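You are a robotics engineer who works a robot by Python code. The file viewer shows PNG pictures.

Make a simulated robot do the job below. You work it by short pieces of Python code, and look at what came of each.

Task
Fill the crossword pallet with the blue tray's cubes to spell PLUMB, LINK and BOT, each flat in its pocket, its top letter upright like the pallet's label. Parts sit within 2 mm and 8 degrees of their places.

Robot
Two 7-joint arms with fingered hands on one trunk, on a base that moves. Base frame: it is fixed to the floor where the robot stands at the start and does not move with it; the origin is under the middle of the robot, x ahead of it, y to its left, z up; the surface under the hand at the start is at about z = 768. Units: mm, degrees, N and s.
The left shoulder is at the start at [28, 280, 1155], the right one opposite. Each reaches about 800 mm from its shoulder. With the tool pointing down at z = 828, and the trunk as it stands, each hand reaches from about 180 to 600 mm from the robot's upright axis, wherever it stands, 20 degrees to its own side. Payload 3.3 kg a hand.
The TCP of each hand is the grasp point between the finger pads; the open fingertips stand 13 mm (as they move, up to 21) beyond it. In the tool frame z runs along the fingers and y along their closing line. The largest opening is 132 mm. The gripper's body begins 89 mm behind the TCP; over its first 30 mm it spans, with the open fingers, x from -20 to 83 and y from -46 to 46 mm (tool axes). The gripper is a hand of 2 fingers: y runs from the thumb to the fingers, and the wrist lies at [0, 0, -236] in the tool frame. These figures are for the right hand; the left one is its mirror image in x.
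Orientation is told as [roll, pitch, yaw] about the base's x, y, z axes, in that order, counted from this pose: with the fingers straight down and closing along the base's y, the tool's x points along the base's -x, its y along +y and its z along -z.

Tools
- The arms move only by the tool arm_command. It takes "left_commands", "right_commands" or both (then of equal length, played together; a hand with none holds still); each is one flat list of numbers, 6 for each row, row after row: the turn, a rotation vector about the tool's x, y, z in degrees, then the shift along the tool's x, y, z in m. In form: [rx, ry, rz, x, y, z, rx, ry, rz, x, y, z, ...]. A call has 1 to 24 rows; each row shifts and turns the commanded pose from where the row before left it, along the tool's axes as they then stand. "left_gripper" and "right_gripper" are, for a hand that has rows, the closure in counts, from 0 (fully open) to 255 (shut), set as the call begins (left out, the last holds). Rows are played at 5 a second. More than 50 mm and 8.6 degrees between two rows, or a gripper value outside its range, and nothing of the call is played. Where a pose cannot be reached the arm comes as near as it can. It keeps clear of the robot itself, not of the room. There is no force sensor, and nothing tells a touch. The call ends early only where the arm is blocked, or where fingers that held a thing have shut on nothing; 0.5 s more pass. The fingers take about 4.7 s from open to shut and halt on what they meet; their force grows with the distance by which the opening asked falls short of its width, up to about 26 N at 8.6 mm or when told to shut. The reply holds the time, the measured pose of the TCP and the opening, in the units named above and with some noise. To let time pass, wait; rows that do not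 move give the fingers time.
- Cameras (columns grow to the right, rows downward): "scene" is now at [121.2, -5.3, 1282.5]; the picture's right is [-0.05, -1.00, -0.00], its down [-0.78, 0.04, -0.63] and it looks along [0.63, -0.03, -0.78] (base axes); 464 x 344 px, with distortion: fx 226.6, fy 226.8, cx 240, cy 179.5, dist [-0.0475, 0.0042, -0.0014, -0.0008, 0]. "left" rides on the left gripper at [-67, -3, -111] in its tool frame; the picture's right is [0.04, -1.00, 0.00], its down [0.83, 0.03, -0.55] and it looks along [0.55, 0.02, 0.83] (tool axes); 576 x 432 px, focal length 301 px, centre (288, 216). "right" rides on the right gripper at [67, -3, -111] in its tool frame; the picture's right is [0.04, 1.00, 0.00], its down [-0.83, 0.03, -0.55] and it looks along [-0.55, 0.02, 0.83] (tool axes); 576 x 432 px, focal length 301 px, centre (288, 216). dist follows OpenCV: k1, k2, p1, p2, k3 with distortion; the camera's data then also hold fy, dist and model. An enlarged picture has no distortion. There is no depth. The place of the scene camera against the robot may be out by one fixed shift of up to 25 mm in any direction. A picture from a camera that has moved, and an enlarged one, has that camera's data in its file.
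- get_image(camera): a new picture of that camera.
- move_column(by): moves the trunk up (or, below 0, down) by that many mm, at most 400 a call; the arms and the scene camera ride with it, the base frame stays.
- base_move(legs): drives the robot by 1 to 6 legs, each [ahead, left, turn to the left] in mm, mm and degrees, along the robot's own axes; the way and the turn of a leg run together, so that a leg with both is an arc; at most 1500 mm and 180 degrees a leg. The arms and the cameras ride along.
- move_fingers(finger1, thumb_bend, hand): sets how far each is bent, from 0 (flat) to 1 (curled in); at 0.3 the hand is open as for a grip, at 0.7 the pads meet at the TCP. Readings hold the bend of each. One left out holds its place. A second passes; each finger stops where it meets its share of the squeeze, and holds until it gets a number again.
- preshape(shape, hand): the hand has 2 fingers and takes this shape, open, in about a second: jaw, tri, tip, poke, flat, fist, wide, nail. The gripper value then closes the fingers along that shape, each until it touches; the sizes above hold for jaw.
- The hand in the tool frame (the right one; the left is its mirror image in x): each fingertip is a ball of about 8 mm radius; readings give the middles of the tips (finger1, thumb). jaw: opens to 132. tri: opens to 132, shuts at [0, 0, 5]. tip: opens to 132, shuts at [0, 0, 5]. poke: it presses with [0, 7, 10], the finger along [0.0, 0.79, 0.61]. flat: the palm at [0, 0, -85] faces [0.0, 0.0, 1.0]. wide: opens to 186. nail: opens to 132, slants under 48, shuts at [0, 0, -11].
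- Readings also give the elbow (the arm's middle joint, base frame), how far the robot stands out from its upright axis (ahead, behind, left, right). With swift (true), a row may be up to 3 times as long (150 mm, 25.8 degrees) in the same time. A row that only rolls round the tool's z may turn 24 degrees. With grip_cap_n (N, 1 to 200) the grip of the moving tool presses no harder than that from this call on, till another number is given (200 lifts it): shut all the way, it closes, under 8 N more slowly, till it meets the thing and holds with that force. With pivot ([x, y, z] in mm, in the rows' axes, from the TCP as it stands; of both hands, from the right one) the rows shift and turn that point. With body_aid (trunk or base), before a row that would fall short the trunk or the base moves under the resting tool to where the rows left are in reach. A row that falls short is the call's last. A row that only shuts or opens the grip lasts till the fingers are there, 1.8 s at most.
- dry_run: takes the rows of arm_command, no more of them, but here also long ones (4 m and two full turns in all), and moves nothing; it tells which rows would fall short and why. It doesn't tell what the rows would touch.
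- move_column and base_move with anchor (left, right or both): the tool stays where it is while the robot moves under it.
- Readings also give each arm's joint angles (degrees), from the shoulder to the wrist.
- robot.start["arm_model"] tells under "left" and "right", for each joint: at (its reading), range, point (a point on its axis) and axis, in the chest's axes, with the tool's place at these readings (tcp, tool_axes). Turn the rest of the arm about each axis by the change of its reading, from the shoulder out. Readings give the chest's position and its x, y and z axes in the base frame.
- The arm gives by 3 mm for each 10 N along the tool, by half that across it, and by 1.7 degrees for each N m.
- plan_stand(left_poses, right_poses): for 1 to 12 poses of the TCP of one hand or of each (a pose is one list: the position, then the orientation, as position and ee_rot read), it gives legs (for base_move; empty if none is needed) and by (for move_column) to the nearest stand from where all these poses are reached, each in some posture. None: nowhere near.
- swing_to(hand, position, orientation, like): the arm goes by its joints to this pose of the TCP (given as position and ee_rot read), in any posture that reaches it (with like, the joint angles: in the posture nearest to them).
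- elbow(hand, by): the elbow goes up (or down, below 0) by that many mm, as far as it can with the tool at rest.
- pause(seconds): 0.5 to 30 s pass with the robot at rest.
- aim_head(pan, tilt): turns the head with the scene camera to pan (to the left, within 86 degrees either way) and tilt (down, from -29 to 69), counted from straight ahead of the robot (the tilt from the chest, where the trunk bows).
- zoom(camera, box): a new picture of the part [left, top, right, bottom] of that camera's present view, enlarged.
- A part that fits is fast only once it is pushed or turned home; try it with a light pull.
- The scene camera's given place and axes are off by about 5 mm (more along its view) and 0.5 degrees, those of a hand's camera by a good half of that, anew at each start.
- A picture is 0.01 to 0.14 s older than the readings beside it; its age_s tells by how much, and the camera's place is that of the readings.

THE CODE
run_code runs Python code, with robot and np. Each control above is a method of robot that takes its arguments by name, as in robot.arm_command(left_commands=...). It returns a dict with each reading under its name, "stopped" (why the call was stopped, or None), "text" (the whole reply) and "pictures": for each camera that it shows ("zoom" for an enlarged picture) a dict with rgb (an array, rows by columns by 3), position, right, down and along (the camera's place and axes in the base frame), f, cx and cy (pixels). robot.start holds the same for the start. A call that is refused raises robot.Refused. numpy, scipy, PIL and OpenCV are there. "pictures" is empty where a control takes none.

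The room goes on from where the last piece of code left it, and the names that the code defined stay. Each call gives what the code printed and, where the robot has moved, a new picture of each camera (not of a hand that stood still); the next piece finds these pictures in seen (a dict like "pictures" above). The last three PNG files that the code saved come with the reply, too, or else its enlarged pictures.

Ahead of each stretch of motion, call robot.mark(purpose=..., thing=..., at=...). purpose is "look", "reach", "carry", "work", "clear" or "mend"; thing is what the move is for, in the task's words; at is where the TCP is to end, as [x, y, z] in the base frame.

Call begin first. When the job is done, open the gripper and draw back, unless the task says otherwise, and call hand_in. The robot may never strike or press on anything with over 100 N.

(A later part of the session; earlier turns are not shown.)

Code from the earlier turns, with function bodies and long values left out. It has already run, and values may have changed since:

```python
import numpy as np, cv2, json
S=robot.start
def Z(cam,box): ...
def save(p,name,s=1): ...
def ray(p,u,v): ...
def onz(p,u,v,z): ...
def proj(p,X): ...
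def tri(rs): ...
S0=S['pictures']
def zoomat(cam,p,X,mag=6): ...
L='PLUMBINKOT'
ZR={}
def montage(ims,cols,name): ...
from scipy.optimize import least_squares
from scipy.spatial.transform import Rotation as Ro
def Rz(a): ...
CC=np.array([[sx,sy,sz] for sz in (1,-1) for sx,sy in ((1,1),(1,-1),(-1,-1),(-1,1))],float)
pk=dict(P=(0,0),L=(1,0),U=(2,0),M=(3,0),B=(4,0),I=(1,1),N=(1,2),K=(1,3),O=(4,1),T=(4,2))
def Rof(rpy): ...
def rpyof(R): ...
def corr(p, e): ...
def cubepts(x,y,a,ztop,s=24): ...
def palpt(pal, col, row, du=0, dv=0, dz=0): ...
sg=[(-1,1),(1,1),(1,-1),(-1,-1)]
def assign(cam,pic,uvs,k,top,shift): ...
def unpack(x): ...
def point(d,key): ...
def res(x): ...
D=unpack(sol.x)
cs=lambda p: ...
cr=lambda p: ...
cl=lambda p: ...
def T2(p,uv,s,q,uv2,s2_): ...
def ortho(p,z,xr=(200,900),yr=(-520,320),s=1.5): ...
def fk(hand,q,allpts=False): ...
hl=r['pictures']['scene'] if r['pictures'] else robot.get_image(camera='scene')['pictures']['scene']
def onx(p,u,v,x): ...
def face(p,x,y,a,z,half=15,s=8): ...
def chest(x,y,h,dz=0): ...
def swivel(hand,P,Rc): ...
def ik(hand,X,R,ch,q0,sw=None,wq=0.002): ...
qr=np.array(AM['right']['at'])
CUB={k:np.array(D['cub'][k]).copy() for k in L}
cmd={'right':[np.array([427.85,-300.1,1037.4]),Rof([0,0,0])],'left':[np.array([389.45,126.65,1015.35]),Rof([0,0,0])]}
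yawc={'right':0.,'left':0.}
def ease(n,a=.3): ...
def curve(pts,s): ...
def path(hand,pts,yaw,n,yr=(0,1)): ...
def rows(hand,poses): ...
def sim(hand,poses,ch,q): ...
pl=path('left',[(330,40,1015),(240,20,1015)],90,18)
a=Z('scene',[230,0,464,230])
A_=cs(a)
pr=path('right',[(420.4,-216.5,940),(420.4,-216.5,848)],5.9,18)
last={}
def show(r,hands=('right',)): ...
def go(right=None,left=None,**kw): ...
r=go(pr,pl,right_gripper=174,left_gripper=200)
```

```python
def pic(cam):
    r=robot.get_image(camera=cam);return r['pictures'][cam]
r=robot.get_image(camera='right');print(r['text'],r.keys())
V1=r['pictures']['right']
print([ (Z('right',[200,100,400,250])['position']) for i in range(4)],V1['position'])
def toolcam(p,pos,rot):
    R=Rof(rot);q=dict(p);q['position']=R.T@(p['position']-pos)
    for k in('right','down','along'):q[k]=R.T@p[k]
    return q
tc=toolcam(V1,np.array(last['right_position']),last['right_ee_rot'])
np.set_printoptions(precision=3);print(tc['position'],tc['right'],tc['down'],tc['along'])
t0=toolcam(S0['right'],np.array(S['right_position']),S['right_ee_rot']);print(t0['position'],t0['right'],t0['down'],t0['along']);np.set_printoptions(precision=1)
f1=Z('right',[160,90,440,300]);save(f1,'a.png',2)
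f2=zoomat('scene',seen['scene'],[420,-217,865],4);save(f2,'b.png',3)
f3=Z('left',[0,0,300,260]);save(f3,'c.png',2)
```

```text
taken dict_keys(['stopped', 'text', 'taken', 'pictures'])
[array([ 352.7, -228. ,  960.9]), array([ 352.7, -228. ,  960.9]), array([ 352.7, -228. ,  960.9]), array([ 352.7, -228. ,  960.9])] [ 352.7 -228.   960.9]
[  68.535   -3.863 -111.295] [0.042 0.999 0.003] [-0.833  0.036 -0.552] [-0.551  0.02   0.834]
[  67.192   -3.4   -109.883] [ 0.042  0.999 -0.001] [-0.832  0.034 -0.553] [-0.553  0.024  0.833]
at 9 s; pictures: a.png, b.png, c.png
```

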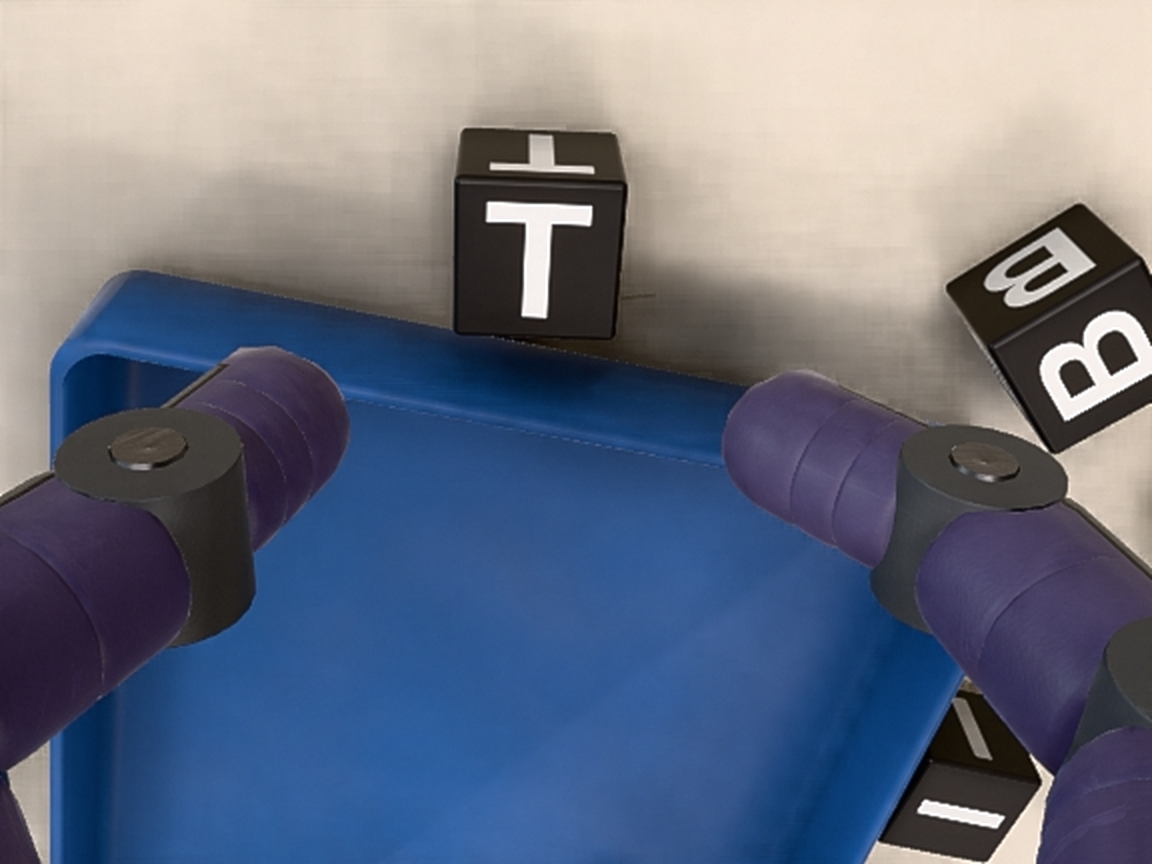

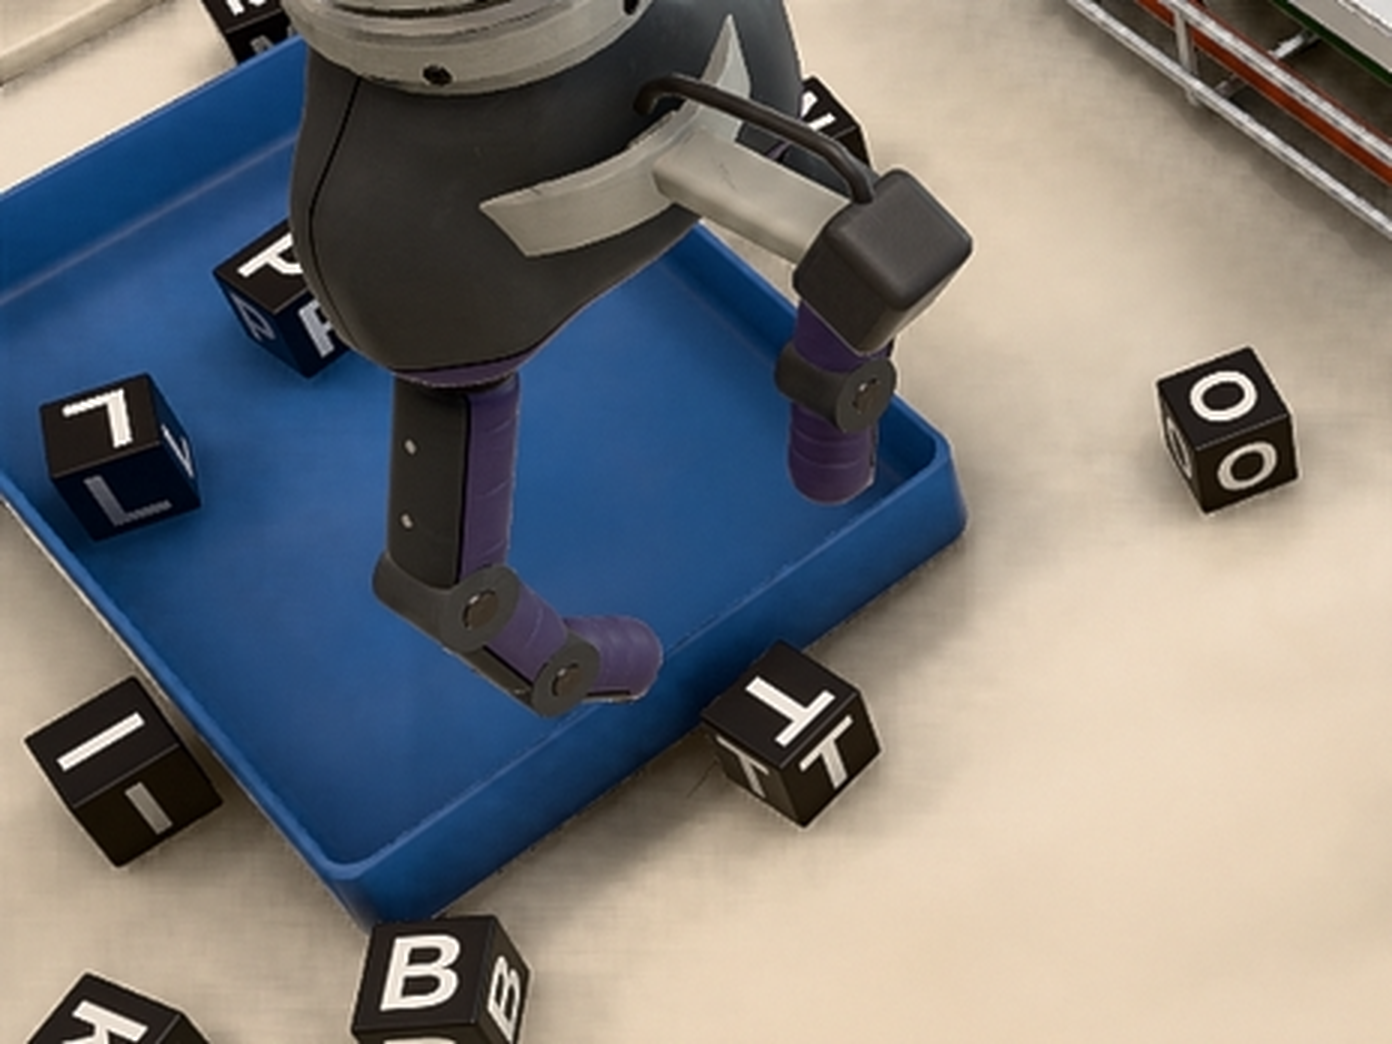

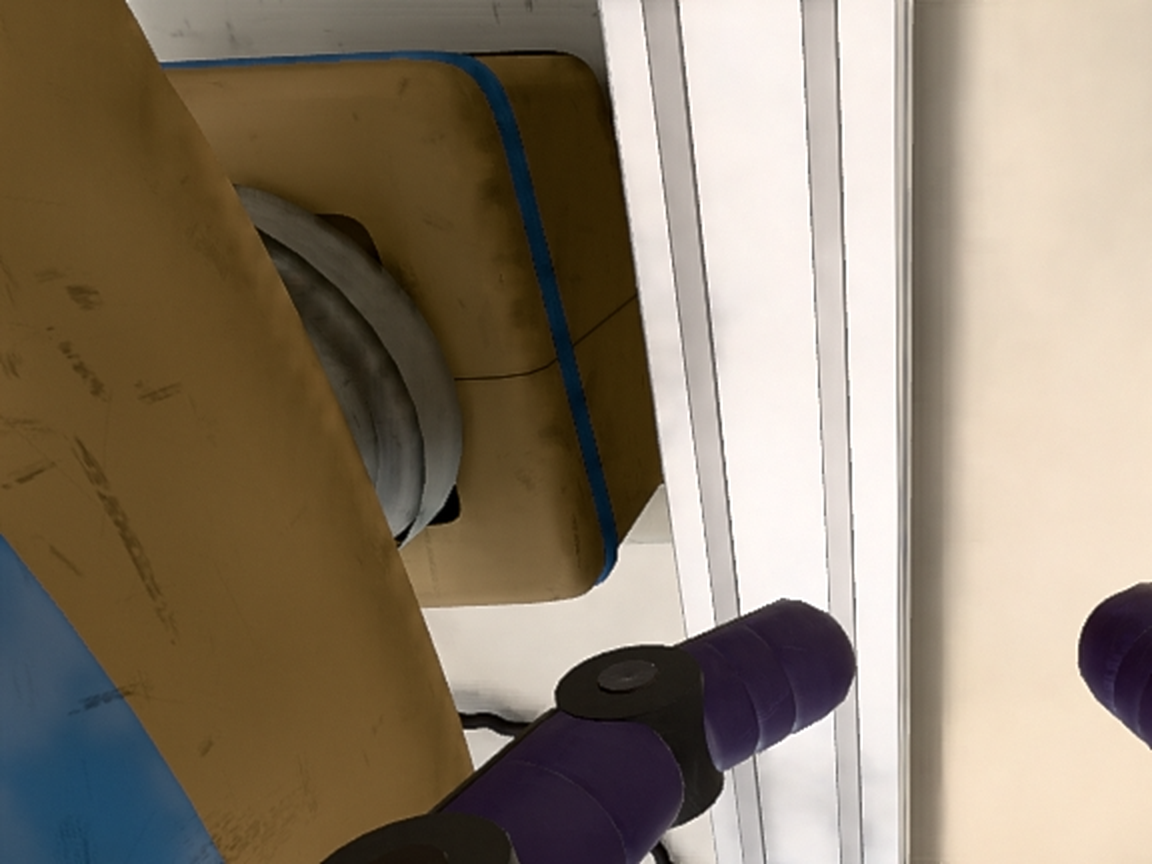

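```python
print('waist',T2(cl(f3),(480,55),2,cl(S0['left']),(633,686),2))
for z in(400,500,600): print(z,[onz(cl(f3),u/2,v/2,z) for u,v in[(480,55),(610,595),(560,360),(460,420)]],onz(cl(S0['left']),633/2,686/2,z))
print('floor seen',onz(cs(seen['scene']),262,290,0),onz(cs(seen['scene']),300,243,0),onz(cs(hl),660/3,900/3,0))
Rcam=np.stack([(tc[k]+t0[k])/2 for k in('right','down','along')],1);u,_,vt=np.linalg.svd(Rcam);Rcam=u@vt
pcam=np.array([67.2,-3.3,-110.8])
def intool(p):
    q=dict(p);q['position']=pcam.copy();q['right'],q['down'],q['along']=Rcam.T;return q
for nm,e in(('raw',np.zeros(6)),('fit',D['right'])):
    q=corr(intool(f1),e);q2=corr(intool(V1),e)
    print(nm,q['position'],'dip',[onx(q,u/2,v/2,11) for u,v in[(148,448),(984,461)]],'pip',[onx(q2,u,v,12) for u,v in[(116,244),(459,256)]],'tips',[onx(q,u/2,v/2,0) for u,v in[(275,425),(797,448)]],'inner',[onx(q,u/2,v/2,0) for u,v in[(350,425),(722,441)]])
fw=cr(f1);fs=cs(f2)
print(T2(fs,(563,683),3,fw,(984,461),2),T2(fs,(868,397),3,fw,(148,448),2),T2(fs,(481,608),3,cr(V1),(459,256),1))
Xr=np.array(last['right_position']);Rr=Rof(last['right_ee_rot'])
for X in (T2(fs,(563,683),3,fw,(984,461),2),T2(fs,(868,397),3,fw,(148,448),2),T2(fs,(481,608),3,cr(V1),(459,256),1)): print(Rr.T@(X[0]-Xr))
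```

```text
waist (array([162.8,  97.9, 928.6]), np.float64(7.4))
400 [array([-45.4,  99.1, 400. ]), array([ -51.1, -261.7,  400. ]), array([-43.6, -79.2, 400. ]), array([-126.8, -117.9,  400. ])] [-641.   55.  400.]
500 [array([ -5.8,  97.5, 500. ]), array([ -10.8, -213.4,  500. ]), array([ -4.3, -56.2, 500. ]), array([-76. , -89.5, 500. ])] [-489.2   64.5  500. ]
600 [array([ 33.7,  95.9, 600. ]), array([  29.6, -165.1,  600. ]), array([ 35. , -33.1, 600. ]), array([-25.2, -61.1, 600. ])] [-337.3   74.   600. ]
floor seen [ 196.2 -376.6    0. ] [ 180.2 -731.7    0. ] [297.1 717.4   0. ]
raw [  67.2   -3.3 -110.8] dip [array([ 11. , -34.3, -16.9]), array([ 11. ,  40.6, -13.8])] pip [array([ 12. , -49.4, -44.8]), array([ 12. ,  48. , -45.1])] tips [array([  0. , -28.1,   7.3]), array([ 0. , 29. ,  6.5])] inner [array([  0. , -20. ,   7.9]), array([ 0. , 20.9,  7.4])]
fit [  67.9   -3.4 -115.2] dip [array([ 11. , -34.7, -21. ]), array([ 11. ,  40.6, -18. ])] pip [array([ 12. , -50. , -48.8]), array([ 12. ,  48.2, -49.3])] tips [array([  0. , -28.4,   3. ]), array([ 0. , 28.8,  2.1])] inner [array([  0. , -20.3,   3.6]), array([ 0. , 20.7,  3. ])]
(array([ 411.1, -172.1,  855.2]), np.float64(0.1)) (array([ 427.7, -259.9,  846.2]), np.float64(0.8)) (array([ 408.4, -164.4,  891. ]), np.float64(0.4))
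[ 4.7 45.7 -5.5]
[ -3.2 -43.3   3.2]
[  6.8  53.8 -41.3]
at 9 s; pictures: none, as the robot has not moved
```

```python
from scipy.ndimage import map_coordinates,gaussian_filter,gaussian_filter1d
from scipy.spatial import ConvexHull
RB=0.9; CS=24.0
def sample(img,uv): return map_coordinates(img,[uv[...,1],uv[...,0]],order=1,mode='nearest')
def cube_edges(p,C,R,rng_mm=1.5,n=10):
    """silhouette points of a cube (centre C, axes R) in corrected picture p -> list of (i,j,u,v)"""
    V=(CC*(CS/2-RB))@R.T+C;uv=proj(p,V);h=ConvexHull(uv).vertices;cen=uv.mean(0)
    sc_=p['f']/((C-p['position'])@p['along']);rgb=p['rgb'].astype(float);img=gaussian_filter(rgb.max(2),.8);out=[]
    Hh,W=img.shape
    for i,j in zip(h,np.roll(h,-1)):
        if np.abs(CC[i]-CC[j]).sum()!=2: continue
        d=uv[j]-uv[i];ln=np.linalg.norm(d)
        if ln<4*sc_: continue
        nn=np.array([d[1],-d[0]])/ln
        if nn@(uv[i]-cen)<0: nn=-nn
        for t in np.linspace(.08,.92,n):
            q=uv[i]+t*d+nn*RB*sc_;s=np.arange(-rng_mm*sc_,rng_mm*sc_,.25);P=q+s[:,None]*nn
            if P.min()<3 or P[:,0].max()>W-4 or P[:,1].max()>Hh-4: continue
            pr_=sample(img,P);g=gaussian_filter1d(pr_,3,order=1,mode='nearest');m=np.argmax(g)
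            if m<2 or m>len(s)-3: continue
            e=P[m];w=max(3,.4*sc_);ci=np.array([sample(rgb[...,c_],(e-nn*w)[None])[0] for c_ in range(3)]);co=np.array([sample(rgb[...,c_],(e+nn*w)[None])[0] for c_ in range(3)])
            if co.max()-ci.max()<35 or ci.max()>135: continue
            purple=lambda c_:(c_[2]>c_[1]+12 and c_[0]>c_[1]+2)
            if purple(co) or purple(ci): continue
            out.append((i,j,e[0],e[1]))
    return np.array(out).reshape(-1,4)
def rays(p,uv):
    d=p['along']+((uv[:,0:1]-p['cx'])/p['f'])*p['right']+((uv[:,1:2]-p['cy'])/p['f'])*p['down'];return d
def cube_res(p,E,C,R,s=None):
    s=s or CS
    V=(CC*(s/2-RB))@R.T+C;A=V[E[:,0].astype(int)];B=V[E[:,1].astype(int)]
    nn=np.cross(rays(p,E[:,2:]),B-A);nn/=np.linalg.norm(nn,axis=1)[:,None]
    nn*=np.sign(np.sum(nn*(A-C),1))[:,None]
    return np.sum(nn*(p['position']-A),1)-RB
def fit_flat(p,x,zc,rngs=(3,1.5,.7)):
    x=np.array(x,float)
    for rg in rngs:
        E=cube_edges(p,np.r_[x[:2],zc],Rz(x[2]),rg)
        if len(E)<10: return x,E,9
        s=least_squares(lambda v:cube_res(p,E,np.r_[v[:2],zc],Rz(v[2]),v[3]),np.r_[x,24],loss='cauchy',f_scale=rg/8);x=s.x[:3]
    ok=np.abs(s.fun)<.2
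    return x,E[ok],(round(s.x[3],2),round(float(np.std(s.fun[ok])),3),int(ok.sum()),len(ok))
def draw(p,C=None,R=None,E=None,im=None,pts=None):
    im=p['rgb'].copy() if im is None else im
    if C is not None:
        uv=proj(p,(CC*12)@R.T+C)
        for i in range(8):
            for j in range(i):
                if np.abs(CC[i]-CC[j]).sum()==2: cv2.line(im,tuple((uv[i]*16).astype(int)),tuple((uv[j]*16).astype(int)),(0,255,0),1,cv2.LINE_AA,4)
    if E is not None:
        for e in E: cv2.circle(im,(int(round(e[-2])),int(round(e[-1]))),2,(255,0,0),-1)
    if pts is not None: cv2.polylines(im,[(proj(p,pts)*16).astype(np.int32)],True,(255,255,0),1,cv2.LINE_AA,4)
    return im
def zoomon(cam,p,X,size=45):
    X=np.array(X,float);uv=proj(p,X)[0];Hh,W=p['rgb'].shape[:2];dz=(X-p['position'])@p['along']
    if dz<20 or not(8<uv[0]<W-8 and 8<uv[1]<Hh-8): return None
    return zoomat(cam,p,X,float(np.clip(Hh/(size*p['f']/dz*np.linalg.norm(X-p['position'])/dz),1,7)))
zc={k:780+(4 if k in 'PL' else 0) for k in L}
OBS=[];ims=[]
for k in L:
    x,E,info=fit_flat(cr(ZR[k]),CUB[k],zc[k]);print(0,k,x,info);OBS.append(dict(stop=0,pic=ZR[k],k=k,E=E))
for k in 'TOBKPL':
    z=zoomon('right',cr(V1),np.r_[CUB[k][:2],zc[k]],50)
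    x,E,info=fit_flat(cr(z),CUB[k],zc[k],(4,2,.7));print(1,k,x,info);OBS.append(dict(stop=1,pic=z,k=k,E=E))
    ims.append(draw(cr(z),np.r_[x[:2],zc[k]],Rz(x[2]),E))
montage(ims,3,'a.png')
```

```text
0 P [ 611.2 -220.   -86.5] (np.float64(24.7), 0.027, 51, 54)
0 L [ 599.1 -163.2  155.6] (np.float64(24.68), 0.023, 34, 34)
0 U [ 699.4 -128.5  153.7] (np.float64(24.59), 0.019, 45, 45)
0 M [ 709.2 -273.   -13.9] (np.float64(24.68), 0.025, 44, 44)
0 B [ 424.8 -128.9  -44.7] (np.float64(24.65), 0.048, 50, 54)
0 I [ 523.5 -117.   -97.3] (np.float64(24.68), 0.024, 36, 37)
0 N [ 558.1 -335.2 -101.2] (np.float64(24.71), 0.043, 60, 60)
0 K [ 461.4  -77.6 -161.5] (np.float64(24.58), 0.057, 60, 60)
0 O [ 407.8 -339.5 -112.7] (np.float64(24.77), 0.023, 45, 49)
0 T [ 420.6 -216.5 -174.3] (np.float64(24.75), 0.051, 44, 49)
1 T [ 420.9 -217.1 -174.3] (np.float64(24.82), 0.038, 53, 53)
1 O [ 408.  -340.9 -112.9] (np.float64(24.78), 0.02, 40, 43)
1 B [ 425.1 -129.2  -45.2] (np.float64(24.75), 0.038, 48, 60)
1 K [ 461.8  -77.9 -161.7] (np.float64(24.67), 0.03, 37, 41)
1 P [ 611.5 -220.9  -86.3] (np.float64(24.84), 0.016, 40, 40)
1 L [ 600.1 -163.9  155.5] (np.float64(24.69), 0.022, 48, 48)
at 9 s; pictures: a.png
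```

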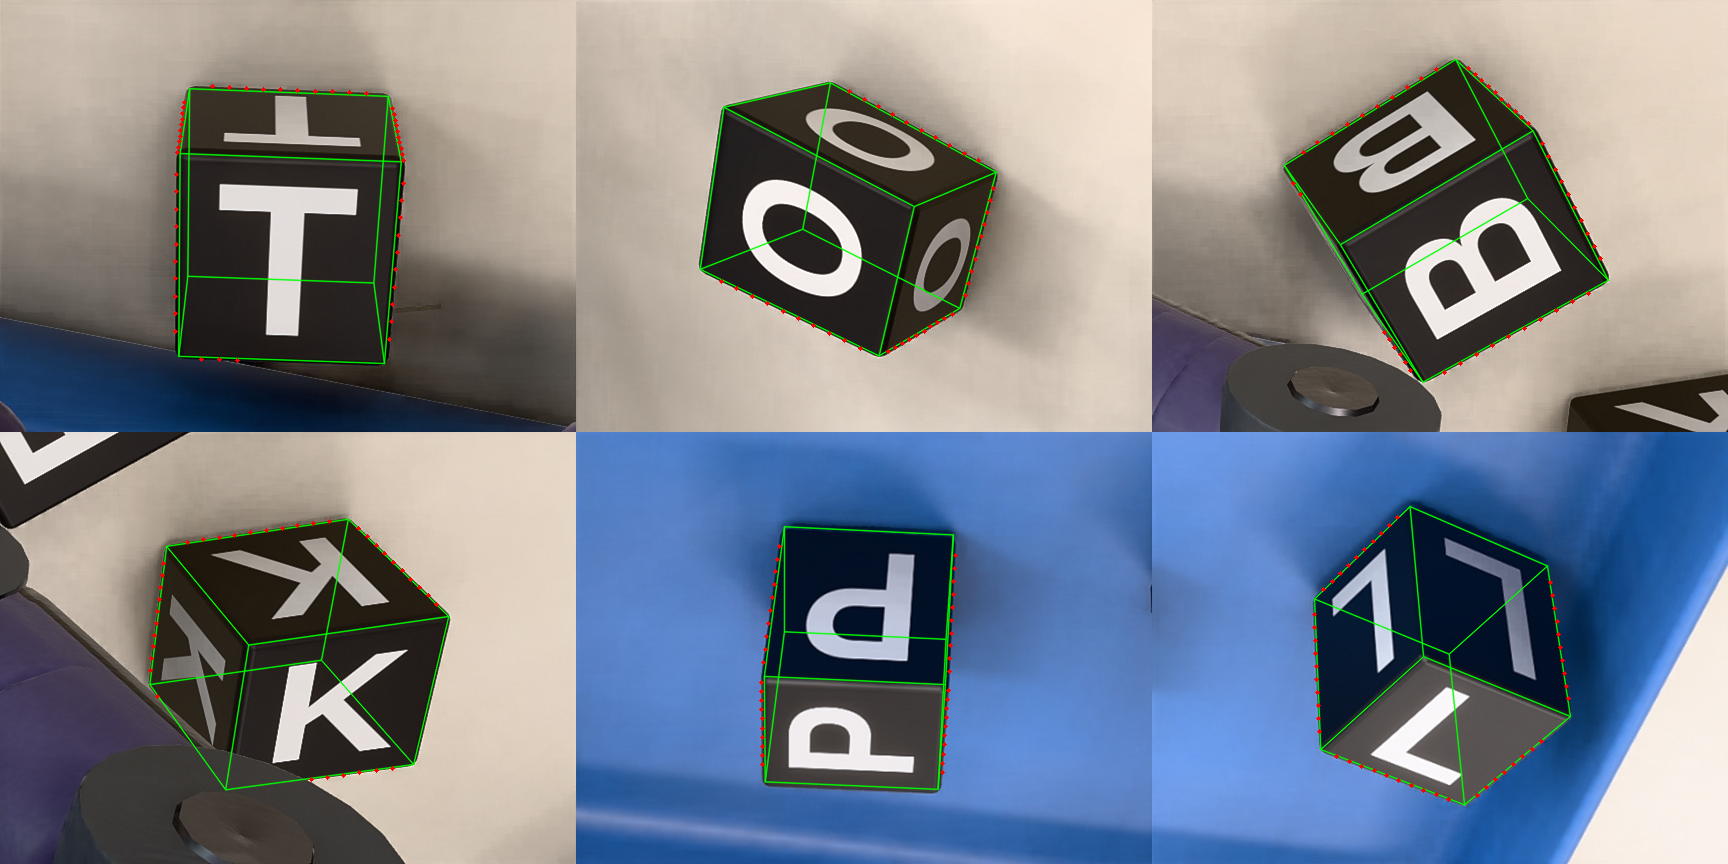

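```python
CS=24.7
for o_ in OBS:
    x,E,info=fit_flat(cr(o_['pic']),CUB[o_['k']],zc[o_['k']],(3,1.5,.8));o_['E']=E
def tip_edges(p,T,side):
    # inner silhouette of a fingertip in tool-frame picture p
    c0=proj(p,T)[0];sc_=p['f']/((T-p['position'])@p['along']);rgb=p['rgb'].astype(float)
    img=gaussian_filter((rgb[...,0]+rgb[...,2]+1)/(2*rgb[...,1]+15),.6);out=[]
    for a_ in np.radians(np.arange(-50,11,10)):
        nn=np.array([-side*np.cos(a_),np.sin(a_)]);s=np.arange(4*sc_,13*sc_,.25);P=c0+s[:,None]*nn
        g=-gaussian_filter1d(sample(img,P),3,order=1,mode='nearest');out.append(P[np.argmax(g)])
    return np.array(out)
TIPS=[];ims=[]
for p,tp in((S0['right'],S['right_fingertips']),(f1,last['right_fingertips'])):
    im=p['rgb'].copy()
    for T,side in zip(np.array(tp),(1,-1)):
        E=tip_edges(corr(intool(p),D['right']*.4),T,side);TIPS.append((intool(p),T,E))
        for e in E: im[int(round(e[1])),int(round(e[0]))]=(255,0,0)
    ims.append(cv2.resize(im[130:290],None,fx=2.5,fy=2.5))
montage(ims,1,'a.png')
def tip_res(e):
    r=[]
    for p,T,E in TIPS:
        q=corr(p,e);d=rays(q,E);d/=np.linalg.norm(d,axis=1)[:,None]
        r+=list(np.linalg.norm(np.cross(T-q['position'],d),axis=1)-8.2)
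    return np.array(r)
def ba1(x):
    global RB
    RB=x[8];r=[]
    for o_ in OBS:
        k=o_['k'];i=L.index(k);v=x[22+3*i:25+3*i]
        p=corr(o_['pic'],x[:6]+x[10+6*o_['stop']:16+6*o_['stop']])
        r.append(cube_res(p,o_['E'],np.r_[v[:2],x[6]+x[7]/2+(x[9] if k in'PL' else 0)],Rz(v[2]),x[7])/.15)
    r+=[x[:3]/3,x[3:6]/.3,[(x[6]-768)/2],x[10:22]/np.tile([.5]*3+[.1]*3,2),tip_res(x[:6])/1.2]
    return np.concatenate(r)
x0=np.r_[D['right'],768,24.7,.9,4,np.zeros(12),np.concatenate([CUB[k] for k in L])]
s=least_squares(ba1,x0,loss='soft_l1');X1=s.x;ba1(X1)
np.set_printoptions(precision=2)
print(X1[:22],np.sqrt(np.diag(np.linalg.inv(s.jac.T@s.jac)))[:10],tip_res(X1[:6]),corr(intool(V1),X1[:6])['position'],sep='\n')
print(X1[22:].reshape(-1,3))
z=zoomon('right',cr(V1),palpt(D['pal'],*pk['O']),25);save(z,'b.png',2);zO=z
z=zoomon('left',cl(seen['left']),palpt(D['pal'],*pk['T']),40);save(z,'c.png',2);zT=z
```

```text
[ -0.93   0.33  -3.5   -0.36   0.1   -0.02 768.34  24.7    1.08   4.33  -0.37  -0.11   0.19   0.01  -0.01   0.03   0.37   0.12  -0.15  -0.04   0.01  -0.03]
[0.45 0.58 1.01 0.1  0.16 0.21 1.18 0.09 0.06 0.26]
[-0.43 -0.06  0.29  0.53  0.71  0.75  0.78 -0.08 -0.07 -0.16 -0.33 -0.   -0.3  -0.05 -0.47 -0.27 -0.2  -0.19 -0.19 -0.24 -0.34  0.32  0.31  0.48  0.51  0.68 -0.49  0.09]
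[  68.82   -4.29 -113.9 ]
[[ 609.42 -220.34  -86.28]
 [ 597.55 -163.81  155.79]
 [ 697.75 -128.7   153.74]
 [ 707.6  -272.76  -13.86]
 [ 423.91 -129.92  -45.1 ]
 [ 522.24 -117.71  -97.25]
 [ 556.96 -335.01 -101.21]
 [ 460.28  -78.66 -161.38]
 [ 407.44 -339.63 -112.68]
 [ 419.88 -217.19 -174.16]]
at 9 s; pictures: a.png, b.png, c.png
```

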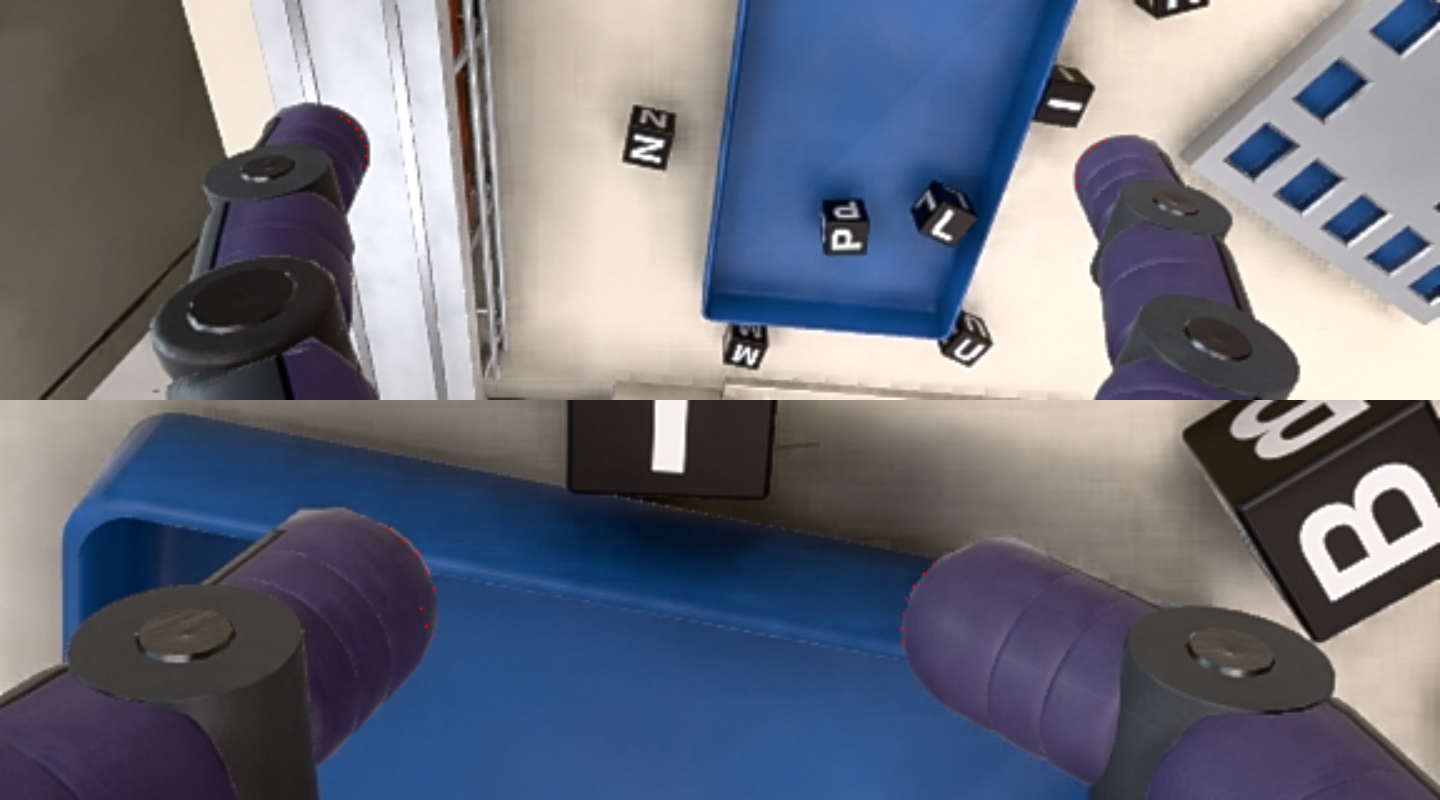

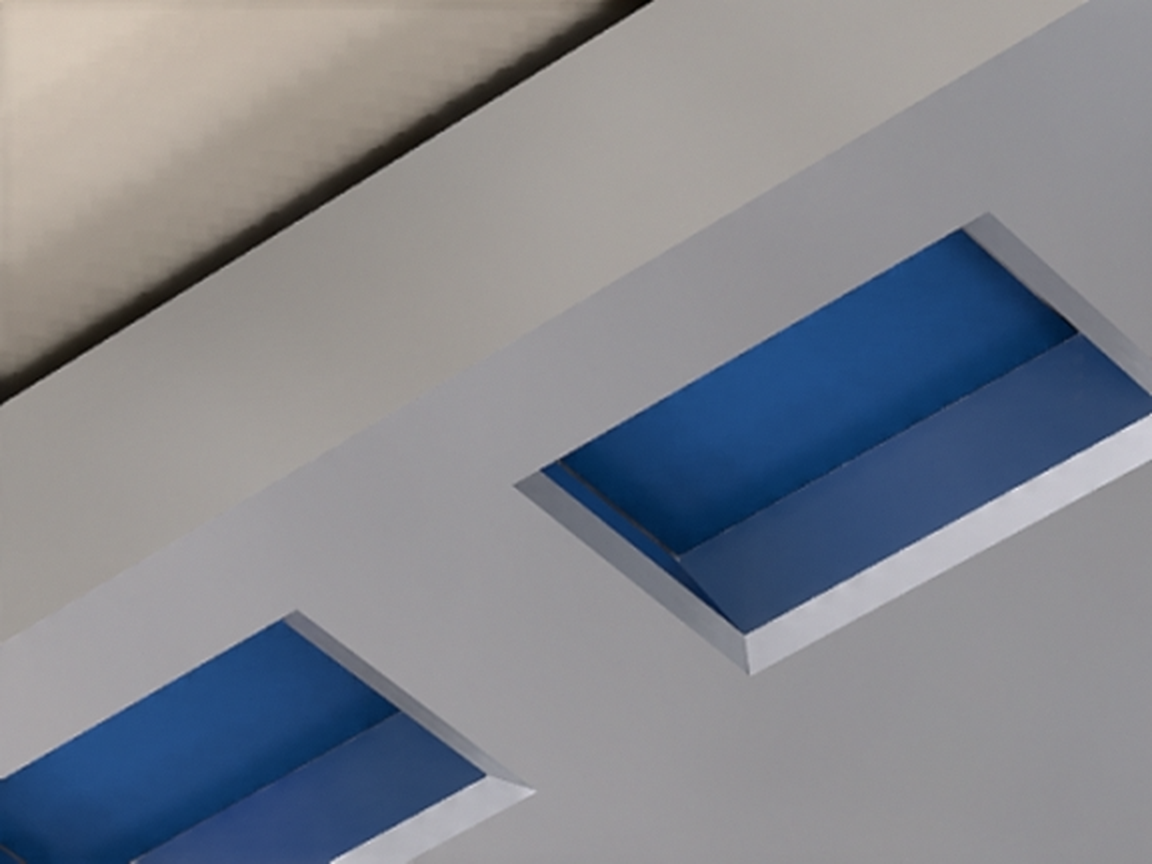

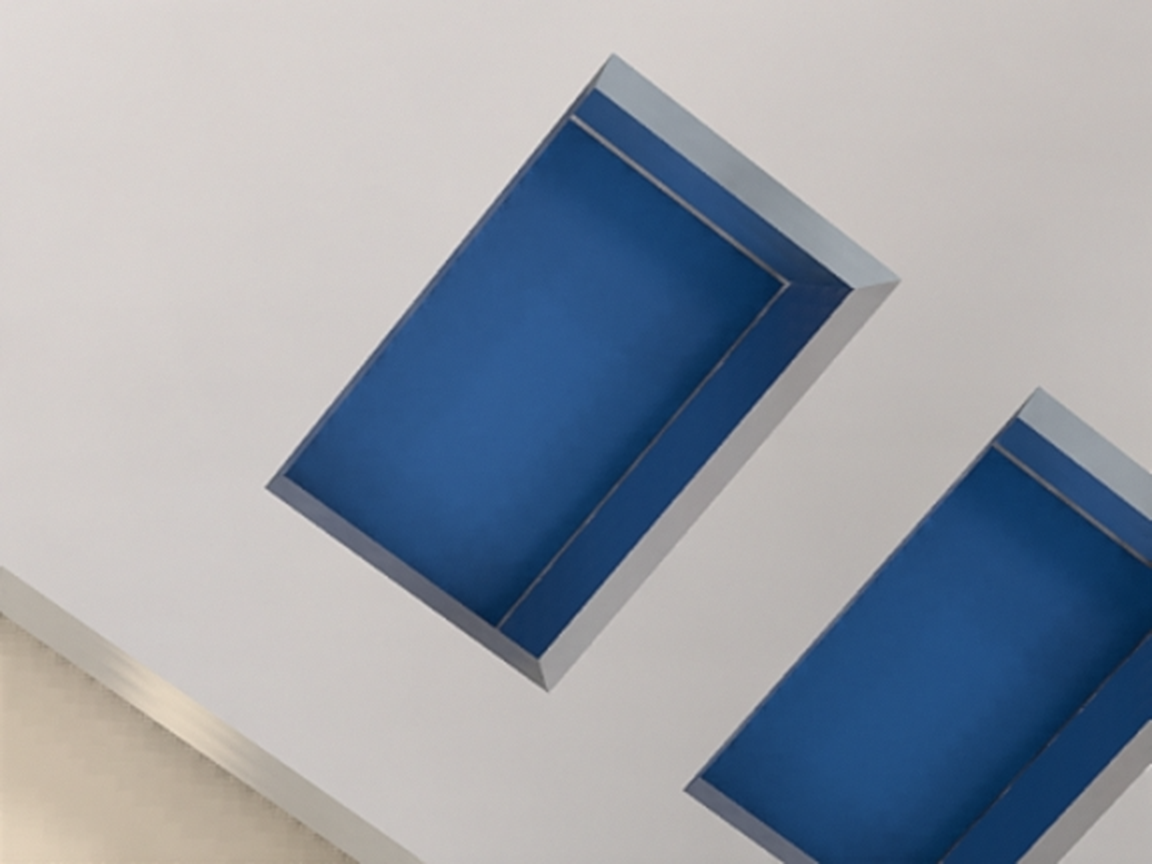

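```python
ER=X1[:6].copy();cr=lambda p:corr(p,ER);ZT=X1[6];RB=1.08;CS=24.7
for i,k in enumerate(L): CUB[k]=X1[22+3*i:25+3*i].copy()
zc={k:ZT+CS/2+(4.3 if k in'PL' else 0) for k in L}
# corner order: 0 up-left,1 up-right,2 down-right,3 down-left ; level 0 outer,1 inner,2 floor
oT=[(0,0,902,280),(1,0,549,692),(2,0,264,487),(3,0,613,53),(0,1,853,288),(1,1,538,659),(2,1,286,473),(3,1,595,88),(0,2,790,284)]
oO=[(0,0,750,675),(1,0,513,485),(2,0,988,212),(0,1,746,634),(0,2,679,558)]
def f(v):
    r=[]
    for p,ob,c_ in((cl(zT),oT,v[0:3]),(cr(zO),oO,v[3:6])):
        for j,l,u,w in ob:
            hw=(v[6],v[7],v[7])[l]/2
            r+=list(proj(p,palpt([*c_,783.5,0],0,0,sg[j][0]*hw,sg[j][1]*hw,-(0,v[8],v[9])[l]))[0]-[u/2,w/2])
    return r
s=least_squares(f,[475,48,-29.3,513,27,-29.3,28.7,26,2,8]);print(s.x,np.std(s.fun))
```

```text
[474.23  52.13 -29.5  513.    26.53 -29.13  29.43  26.34   1.49   7.78] 0.3594643025078225
at 9 s; pictures: none, as the robot has not moved
```

```python
def toolof(p):
    R=np.stack([p['right'],p['down'],p['along']],1);u,_,vt=np.linalg.svd(R);Rt=u@vt@Rcam.T
    return p['position']-Rt@pcam,Rt
def cnt(w): return int(round((132-w)/132*255))
MOUNT=[]
def look():
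    global V
    V=pic('right');X,R=toolof(V)
    MOUNT.append(toolcam(V,np.array(last['right_position']),last['right_ee_rot'])['position'])
    print('tool from cam',X,rpyof(R),'err',X-cmd['right'][0]);return V
def cube_rel(k,rngs=(3,1.5,.7)):
    z=zoomon('right',cr(V),np.r_[CUB[k][:2],zc[k]],50)
    x,E,info=fit_flat(cr(z),CUB[k],zc[k],rngs);X,R=toolof(z)
    print(k,x,info,'in tool',R.T@(np.r_[x[:2],zc[k]]-X))
    return x,z,E
r=go(path('right',[(420.2,-216.4,790.3)],5.9,6),right_gripper=cnt(36))
look();x,z,E=cube_rel('T');OBS.append(dict(stop=2,pic=z,k='T',E=E));save(draw(cr(z),E=E),'a.png')
```

```text
t 10.5 stopped None base [2.0, -0.8, 0.1] chest [12.4, -1.8, 1155.9]
right [417.4, -215.9, 792.2] [0.2, 0.1, 5.6] w 36.4 tips [[-0.5, 26.4, 5.0], [0.1, -27.2, 4.2]] 
  q [104.8, 19.4, -126.8, 92.4, -57.0, 10.6, 66.6] el [308.7, -356.3, 1202.9] err [-2.8  0.5  1.9]
["right joints allow a turn about the tool's z of: [110.0, -240.0]"]
tool from cam [ 418.95 -215.23  790.44] [0.11 0.14 5.64] err [-1.25  1.17  0.14]
T [ 418.84 -215.78 -174.21] (np.float64(24.3), 0.034, 39, 39) in tool [ 0.15 -0.55  9.75]
at 11 s; pictures: scene, right, a.png
```

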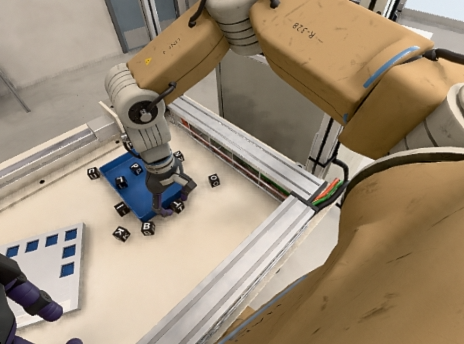

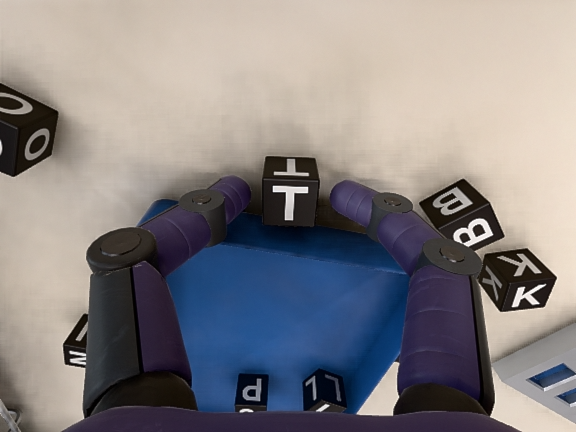

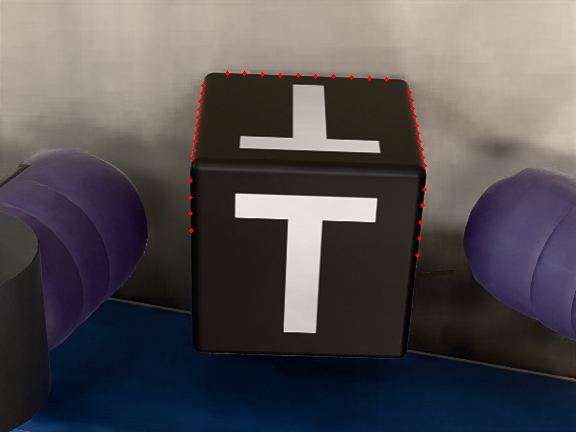

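```python
def hold(n=1): return [(cmd['right'][0].copy(),yawc['right'])]*n
RT0=Rof([0,0,0]).T   # cube axes in tool frame when aligned
def fit6(p,C,R,rngs=(3,1.5,.7),tilt_sig=3.):
    v=np.r_[C,0,0,0]
    Rv=lambda v:Ro.from_rotvec(v[3:],degrees=True).as_matrix()@R
    for rg in rngs:
        E=cube_edges(p,v[:3],Rv(v),rg,16)
        s=least_squares(lambda v:np.r_[cube_res(p,E,v[:3],Rv(v)),.05*v[3:5]/tilt_sig,.01*(v[:3]-C)/3],v,loss='cauchy',f_scale=rg/8);v=s.x
    ok=np.abs(s.fun[:len(E)])<.15
    return v[:3],Rv(v),v[3:],E[ok],(round(float(np.std(s.fun[:len(E)][ok])),3),int(ok.sum()),len(ok),len(set(E[ok][:,0])))
def inhand(C=(0,0,11),name='a.png'):
    global HC,HR
    z=corr(intool(Z('right',[233,147,349,234])),ER)
    HC,HR,rv,E,info=fit6(z,np.array(C,float),RT0)
    print('in hand',HC,'rot',rv,info)
    if name: save(draw(z,E=E),name)
inhand(name='b.png')
r=go(hold(),right_gripper=255,grip_cap_n=10)
inhand(name='c.png')
robot.mark(purpose='carry',thing='cube T',at=[474.5,48.5,799.5])
try:
    r=go(path('right',[(420.2,-216.4,840),(424,-216,875)],70,9,yr=(.3,1)))
except robot.Refused as e:
    print(e); r=go(path('right',[(420.2,-216.4,840),(424,-216,875)],60,13,yr=(.28,1)))
inhand()
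```

```text
in hand [-1.01 -0.48 11.66] rot [ 0.18  0.39 -0.09] (0.026, 62, 62, 5)
t 11.9 stopped None base [2.0, -0.8, 0.1] chest [12.5, -1.8, 1155.9]
right [417.3, -215.9, 792.2] [0.2, 0.1, 5.6] w 21.7 tips [[-0.4, 17.7, 4.4], [0.0, -19.0, 4.1]] 
  q [104.8, 19.4, -126.8, 92.4, -57.0, 10.6, 66.6] el [308.7, -356.3, 1202.9] err [-2.9  0.5  1.9]
["right joints allow a turn about the tool's z of: [110.0, -240.0]"]
in hand [-1.39 -0.36 11.62] rot [ 0.27  0.97 -0.11] (0.014, 40, 40, 3)
row 4 steps farther than a row can; nothing moved
t 14.9 stopped None base [2.0, -0.8, 0.1] chest [12.4, -1.8, 1155.5]
right [424.3, -214.8, 876.6] [0.3, -0.1, 60.1] w 21.7 tips [[-0.4, 17.7, 4.4], [0.0, -19.0, 4.1]] 
  q [117.3, 20.2, -125.1, 96.1, -61.7, 20.6, 13.8] el [290.8, -361.4, 1263.2] err [0.3 1.2 1.6]
["right joints allow a turn about the tool's z of: [160.0, -190.0]"]
in hand [-0.94 -0.37 10.95] rot [ 0.2  -0.37 -0.17] (0.014, 72, 72, 6)
at 15 s; pictures: scene, right, b.png, c.png, a.png
```

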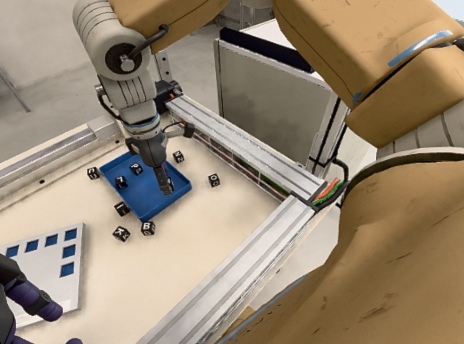

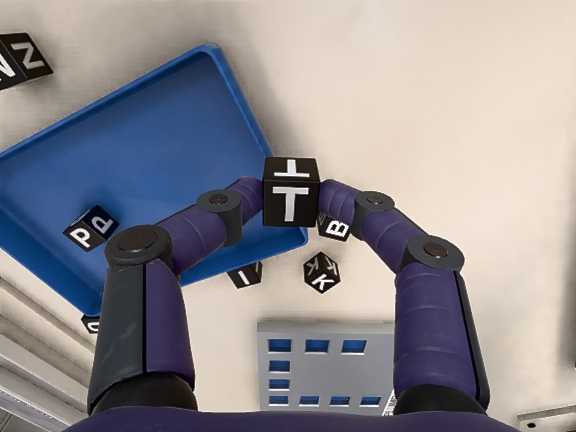

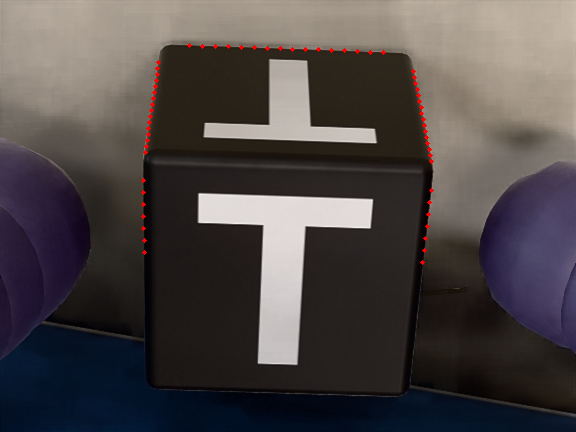

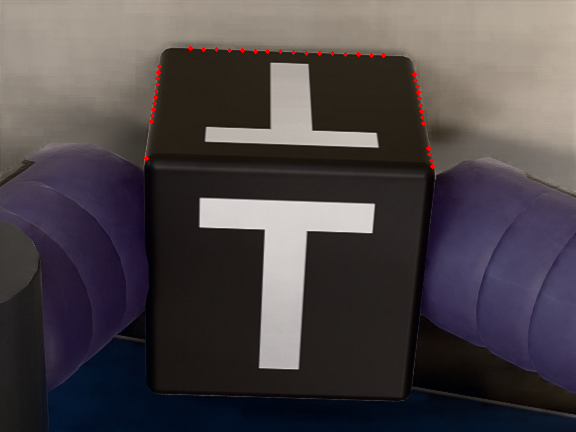

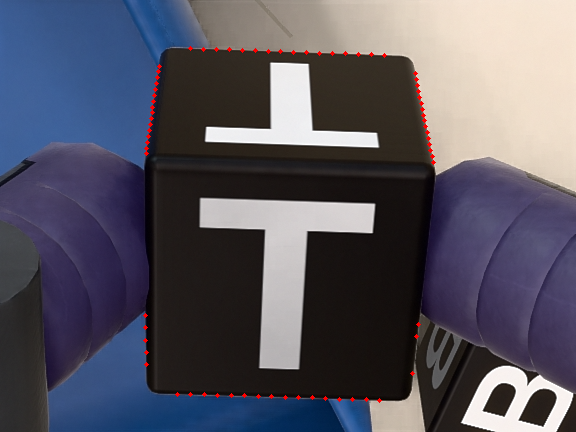

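```python
NST=2
def record(keys):
    global NST
    NST+=1
    for k in keys:
        z=zoomon('right',cr(V),np.r_[CUB[k][:2],zc[k]],55)
        if z is None: continue
        x,E,info=fit_flat(cr(z),CUB[k],zc[k],(4,2,.7));print(NST,k,x-CUB[k],info)
        if len(E)>25: OBS.append(dict(stop=NST,pic=z,k=k,E=E))
look();record('PKN');PZ3=Z('right',[250,315,400,415])
r=robot.base_move(legs=[[-3,0,31]]);show(r,('right','left'));print(r['stands out'])
```

```text
tool from cam [ 422.73 -214.4   875.78] [ 0.28 -0.05 60.  ] err [-1.27  1.6   0.78]
3 P [-3.41  0.91  1.55] (np.float64(24.88), 0.079, 45, 52)
3 K [-1.69  0.25 -0.04] (np.float64(24.54), 0.015, 60, 60)
t 16.9 stopped None base [-4.7, 0.7, 31.3] chest [8.7, 4.6, 1155.5]
right [469.8, 34.9, 876.8] [0.2, -0.1, 91.1] w 21.7 tips [[-0.4, 17.7, 4.4], [0.0, -19.0, 4.1]] 
  q [117.2, 20.2, -125.1, 96.1, -61.7, 20.6, 13.9] el [431.0, -159.1, 1260.2] err [ 45.8 250.9   1.8]
left [189.3, 140.8, 1016.4] [0.0, -0.1, 121.2] w 28.5 tips [[-0.6, 22.8, 3.9], [0.4, -23.1, 5.0]] 
  q [134.1, -3.2, -89.3, 112.2, -69.7, 37.2, 32.5] el [81.2, 327.7, 1347.1] err [-50.7 120.8   1.4]
[482.0, 295.0, 334.0, 432.0]
at 17 s; pictures: scene, right, left, 086_zoom.png, 087_zoom.png, 088_zoom.png
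```

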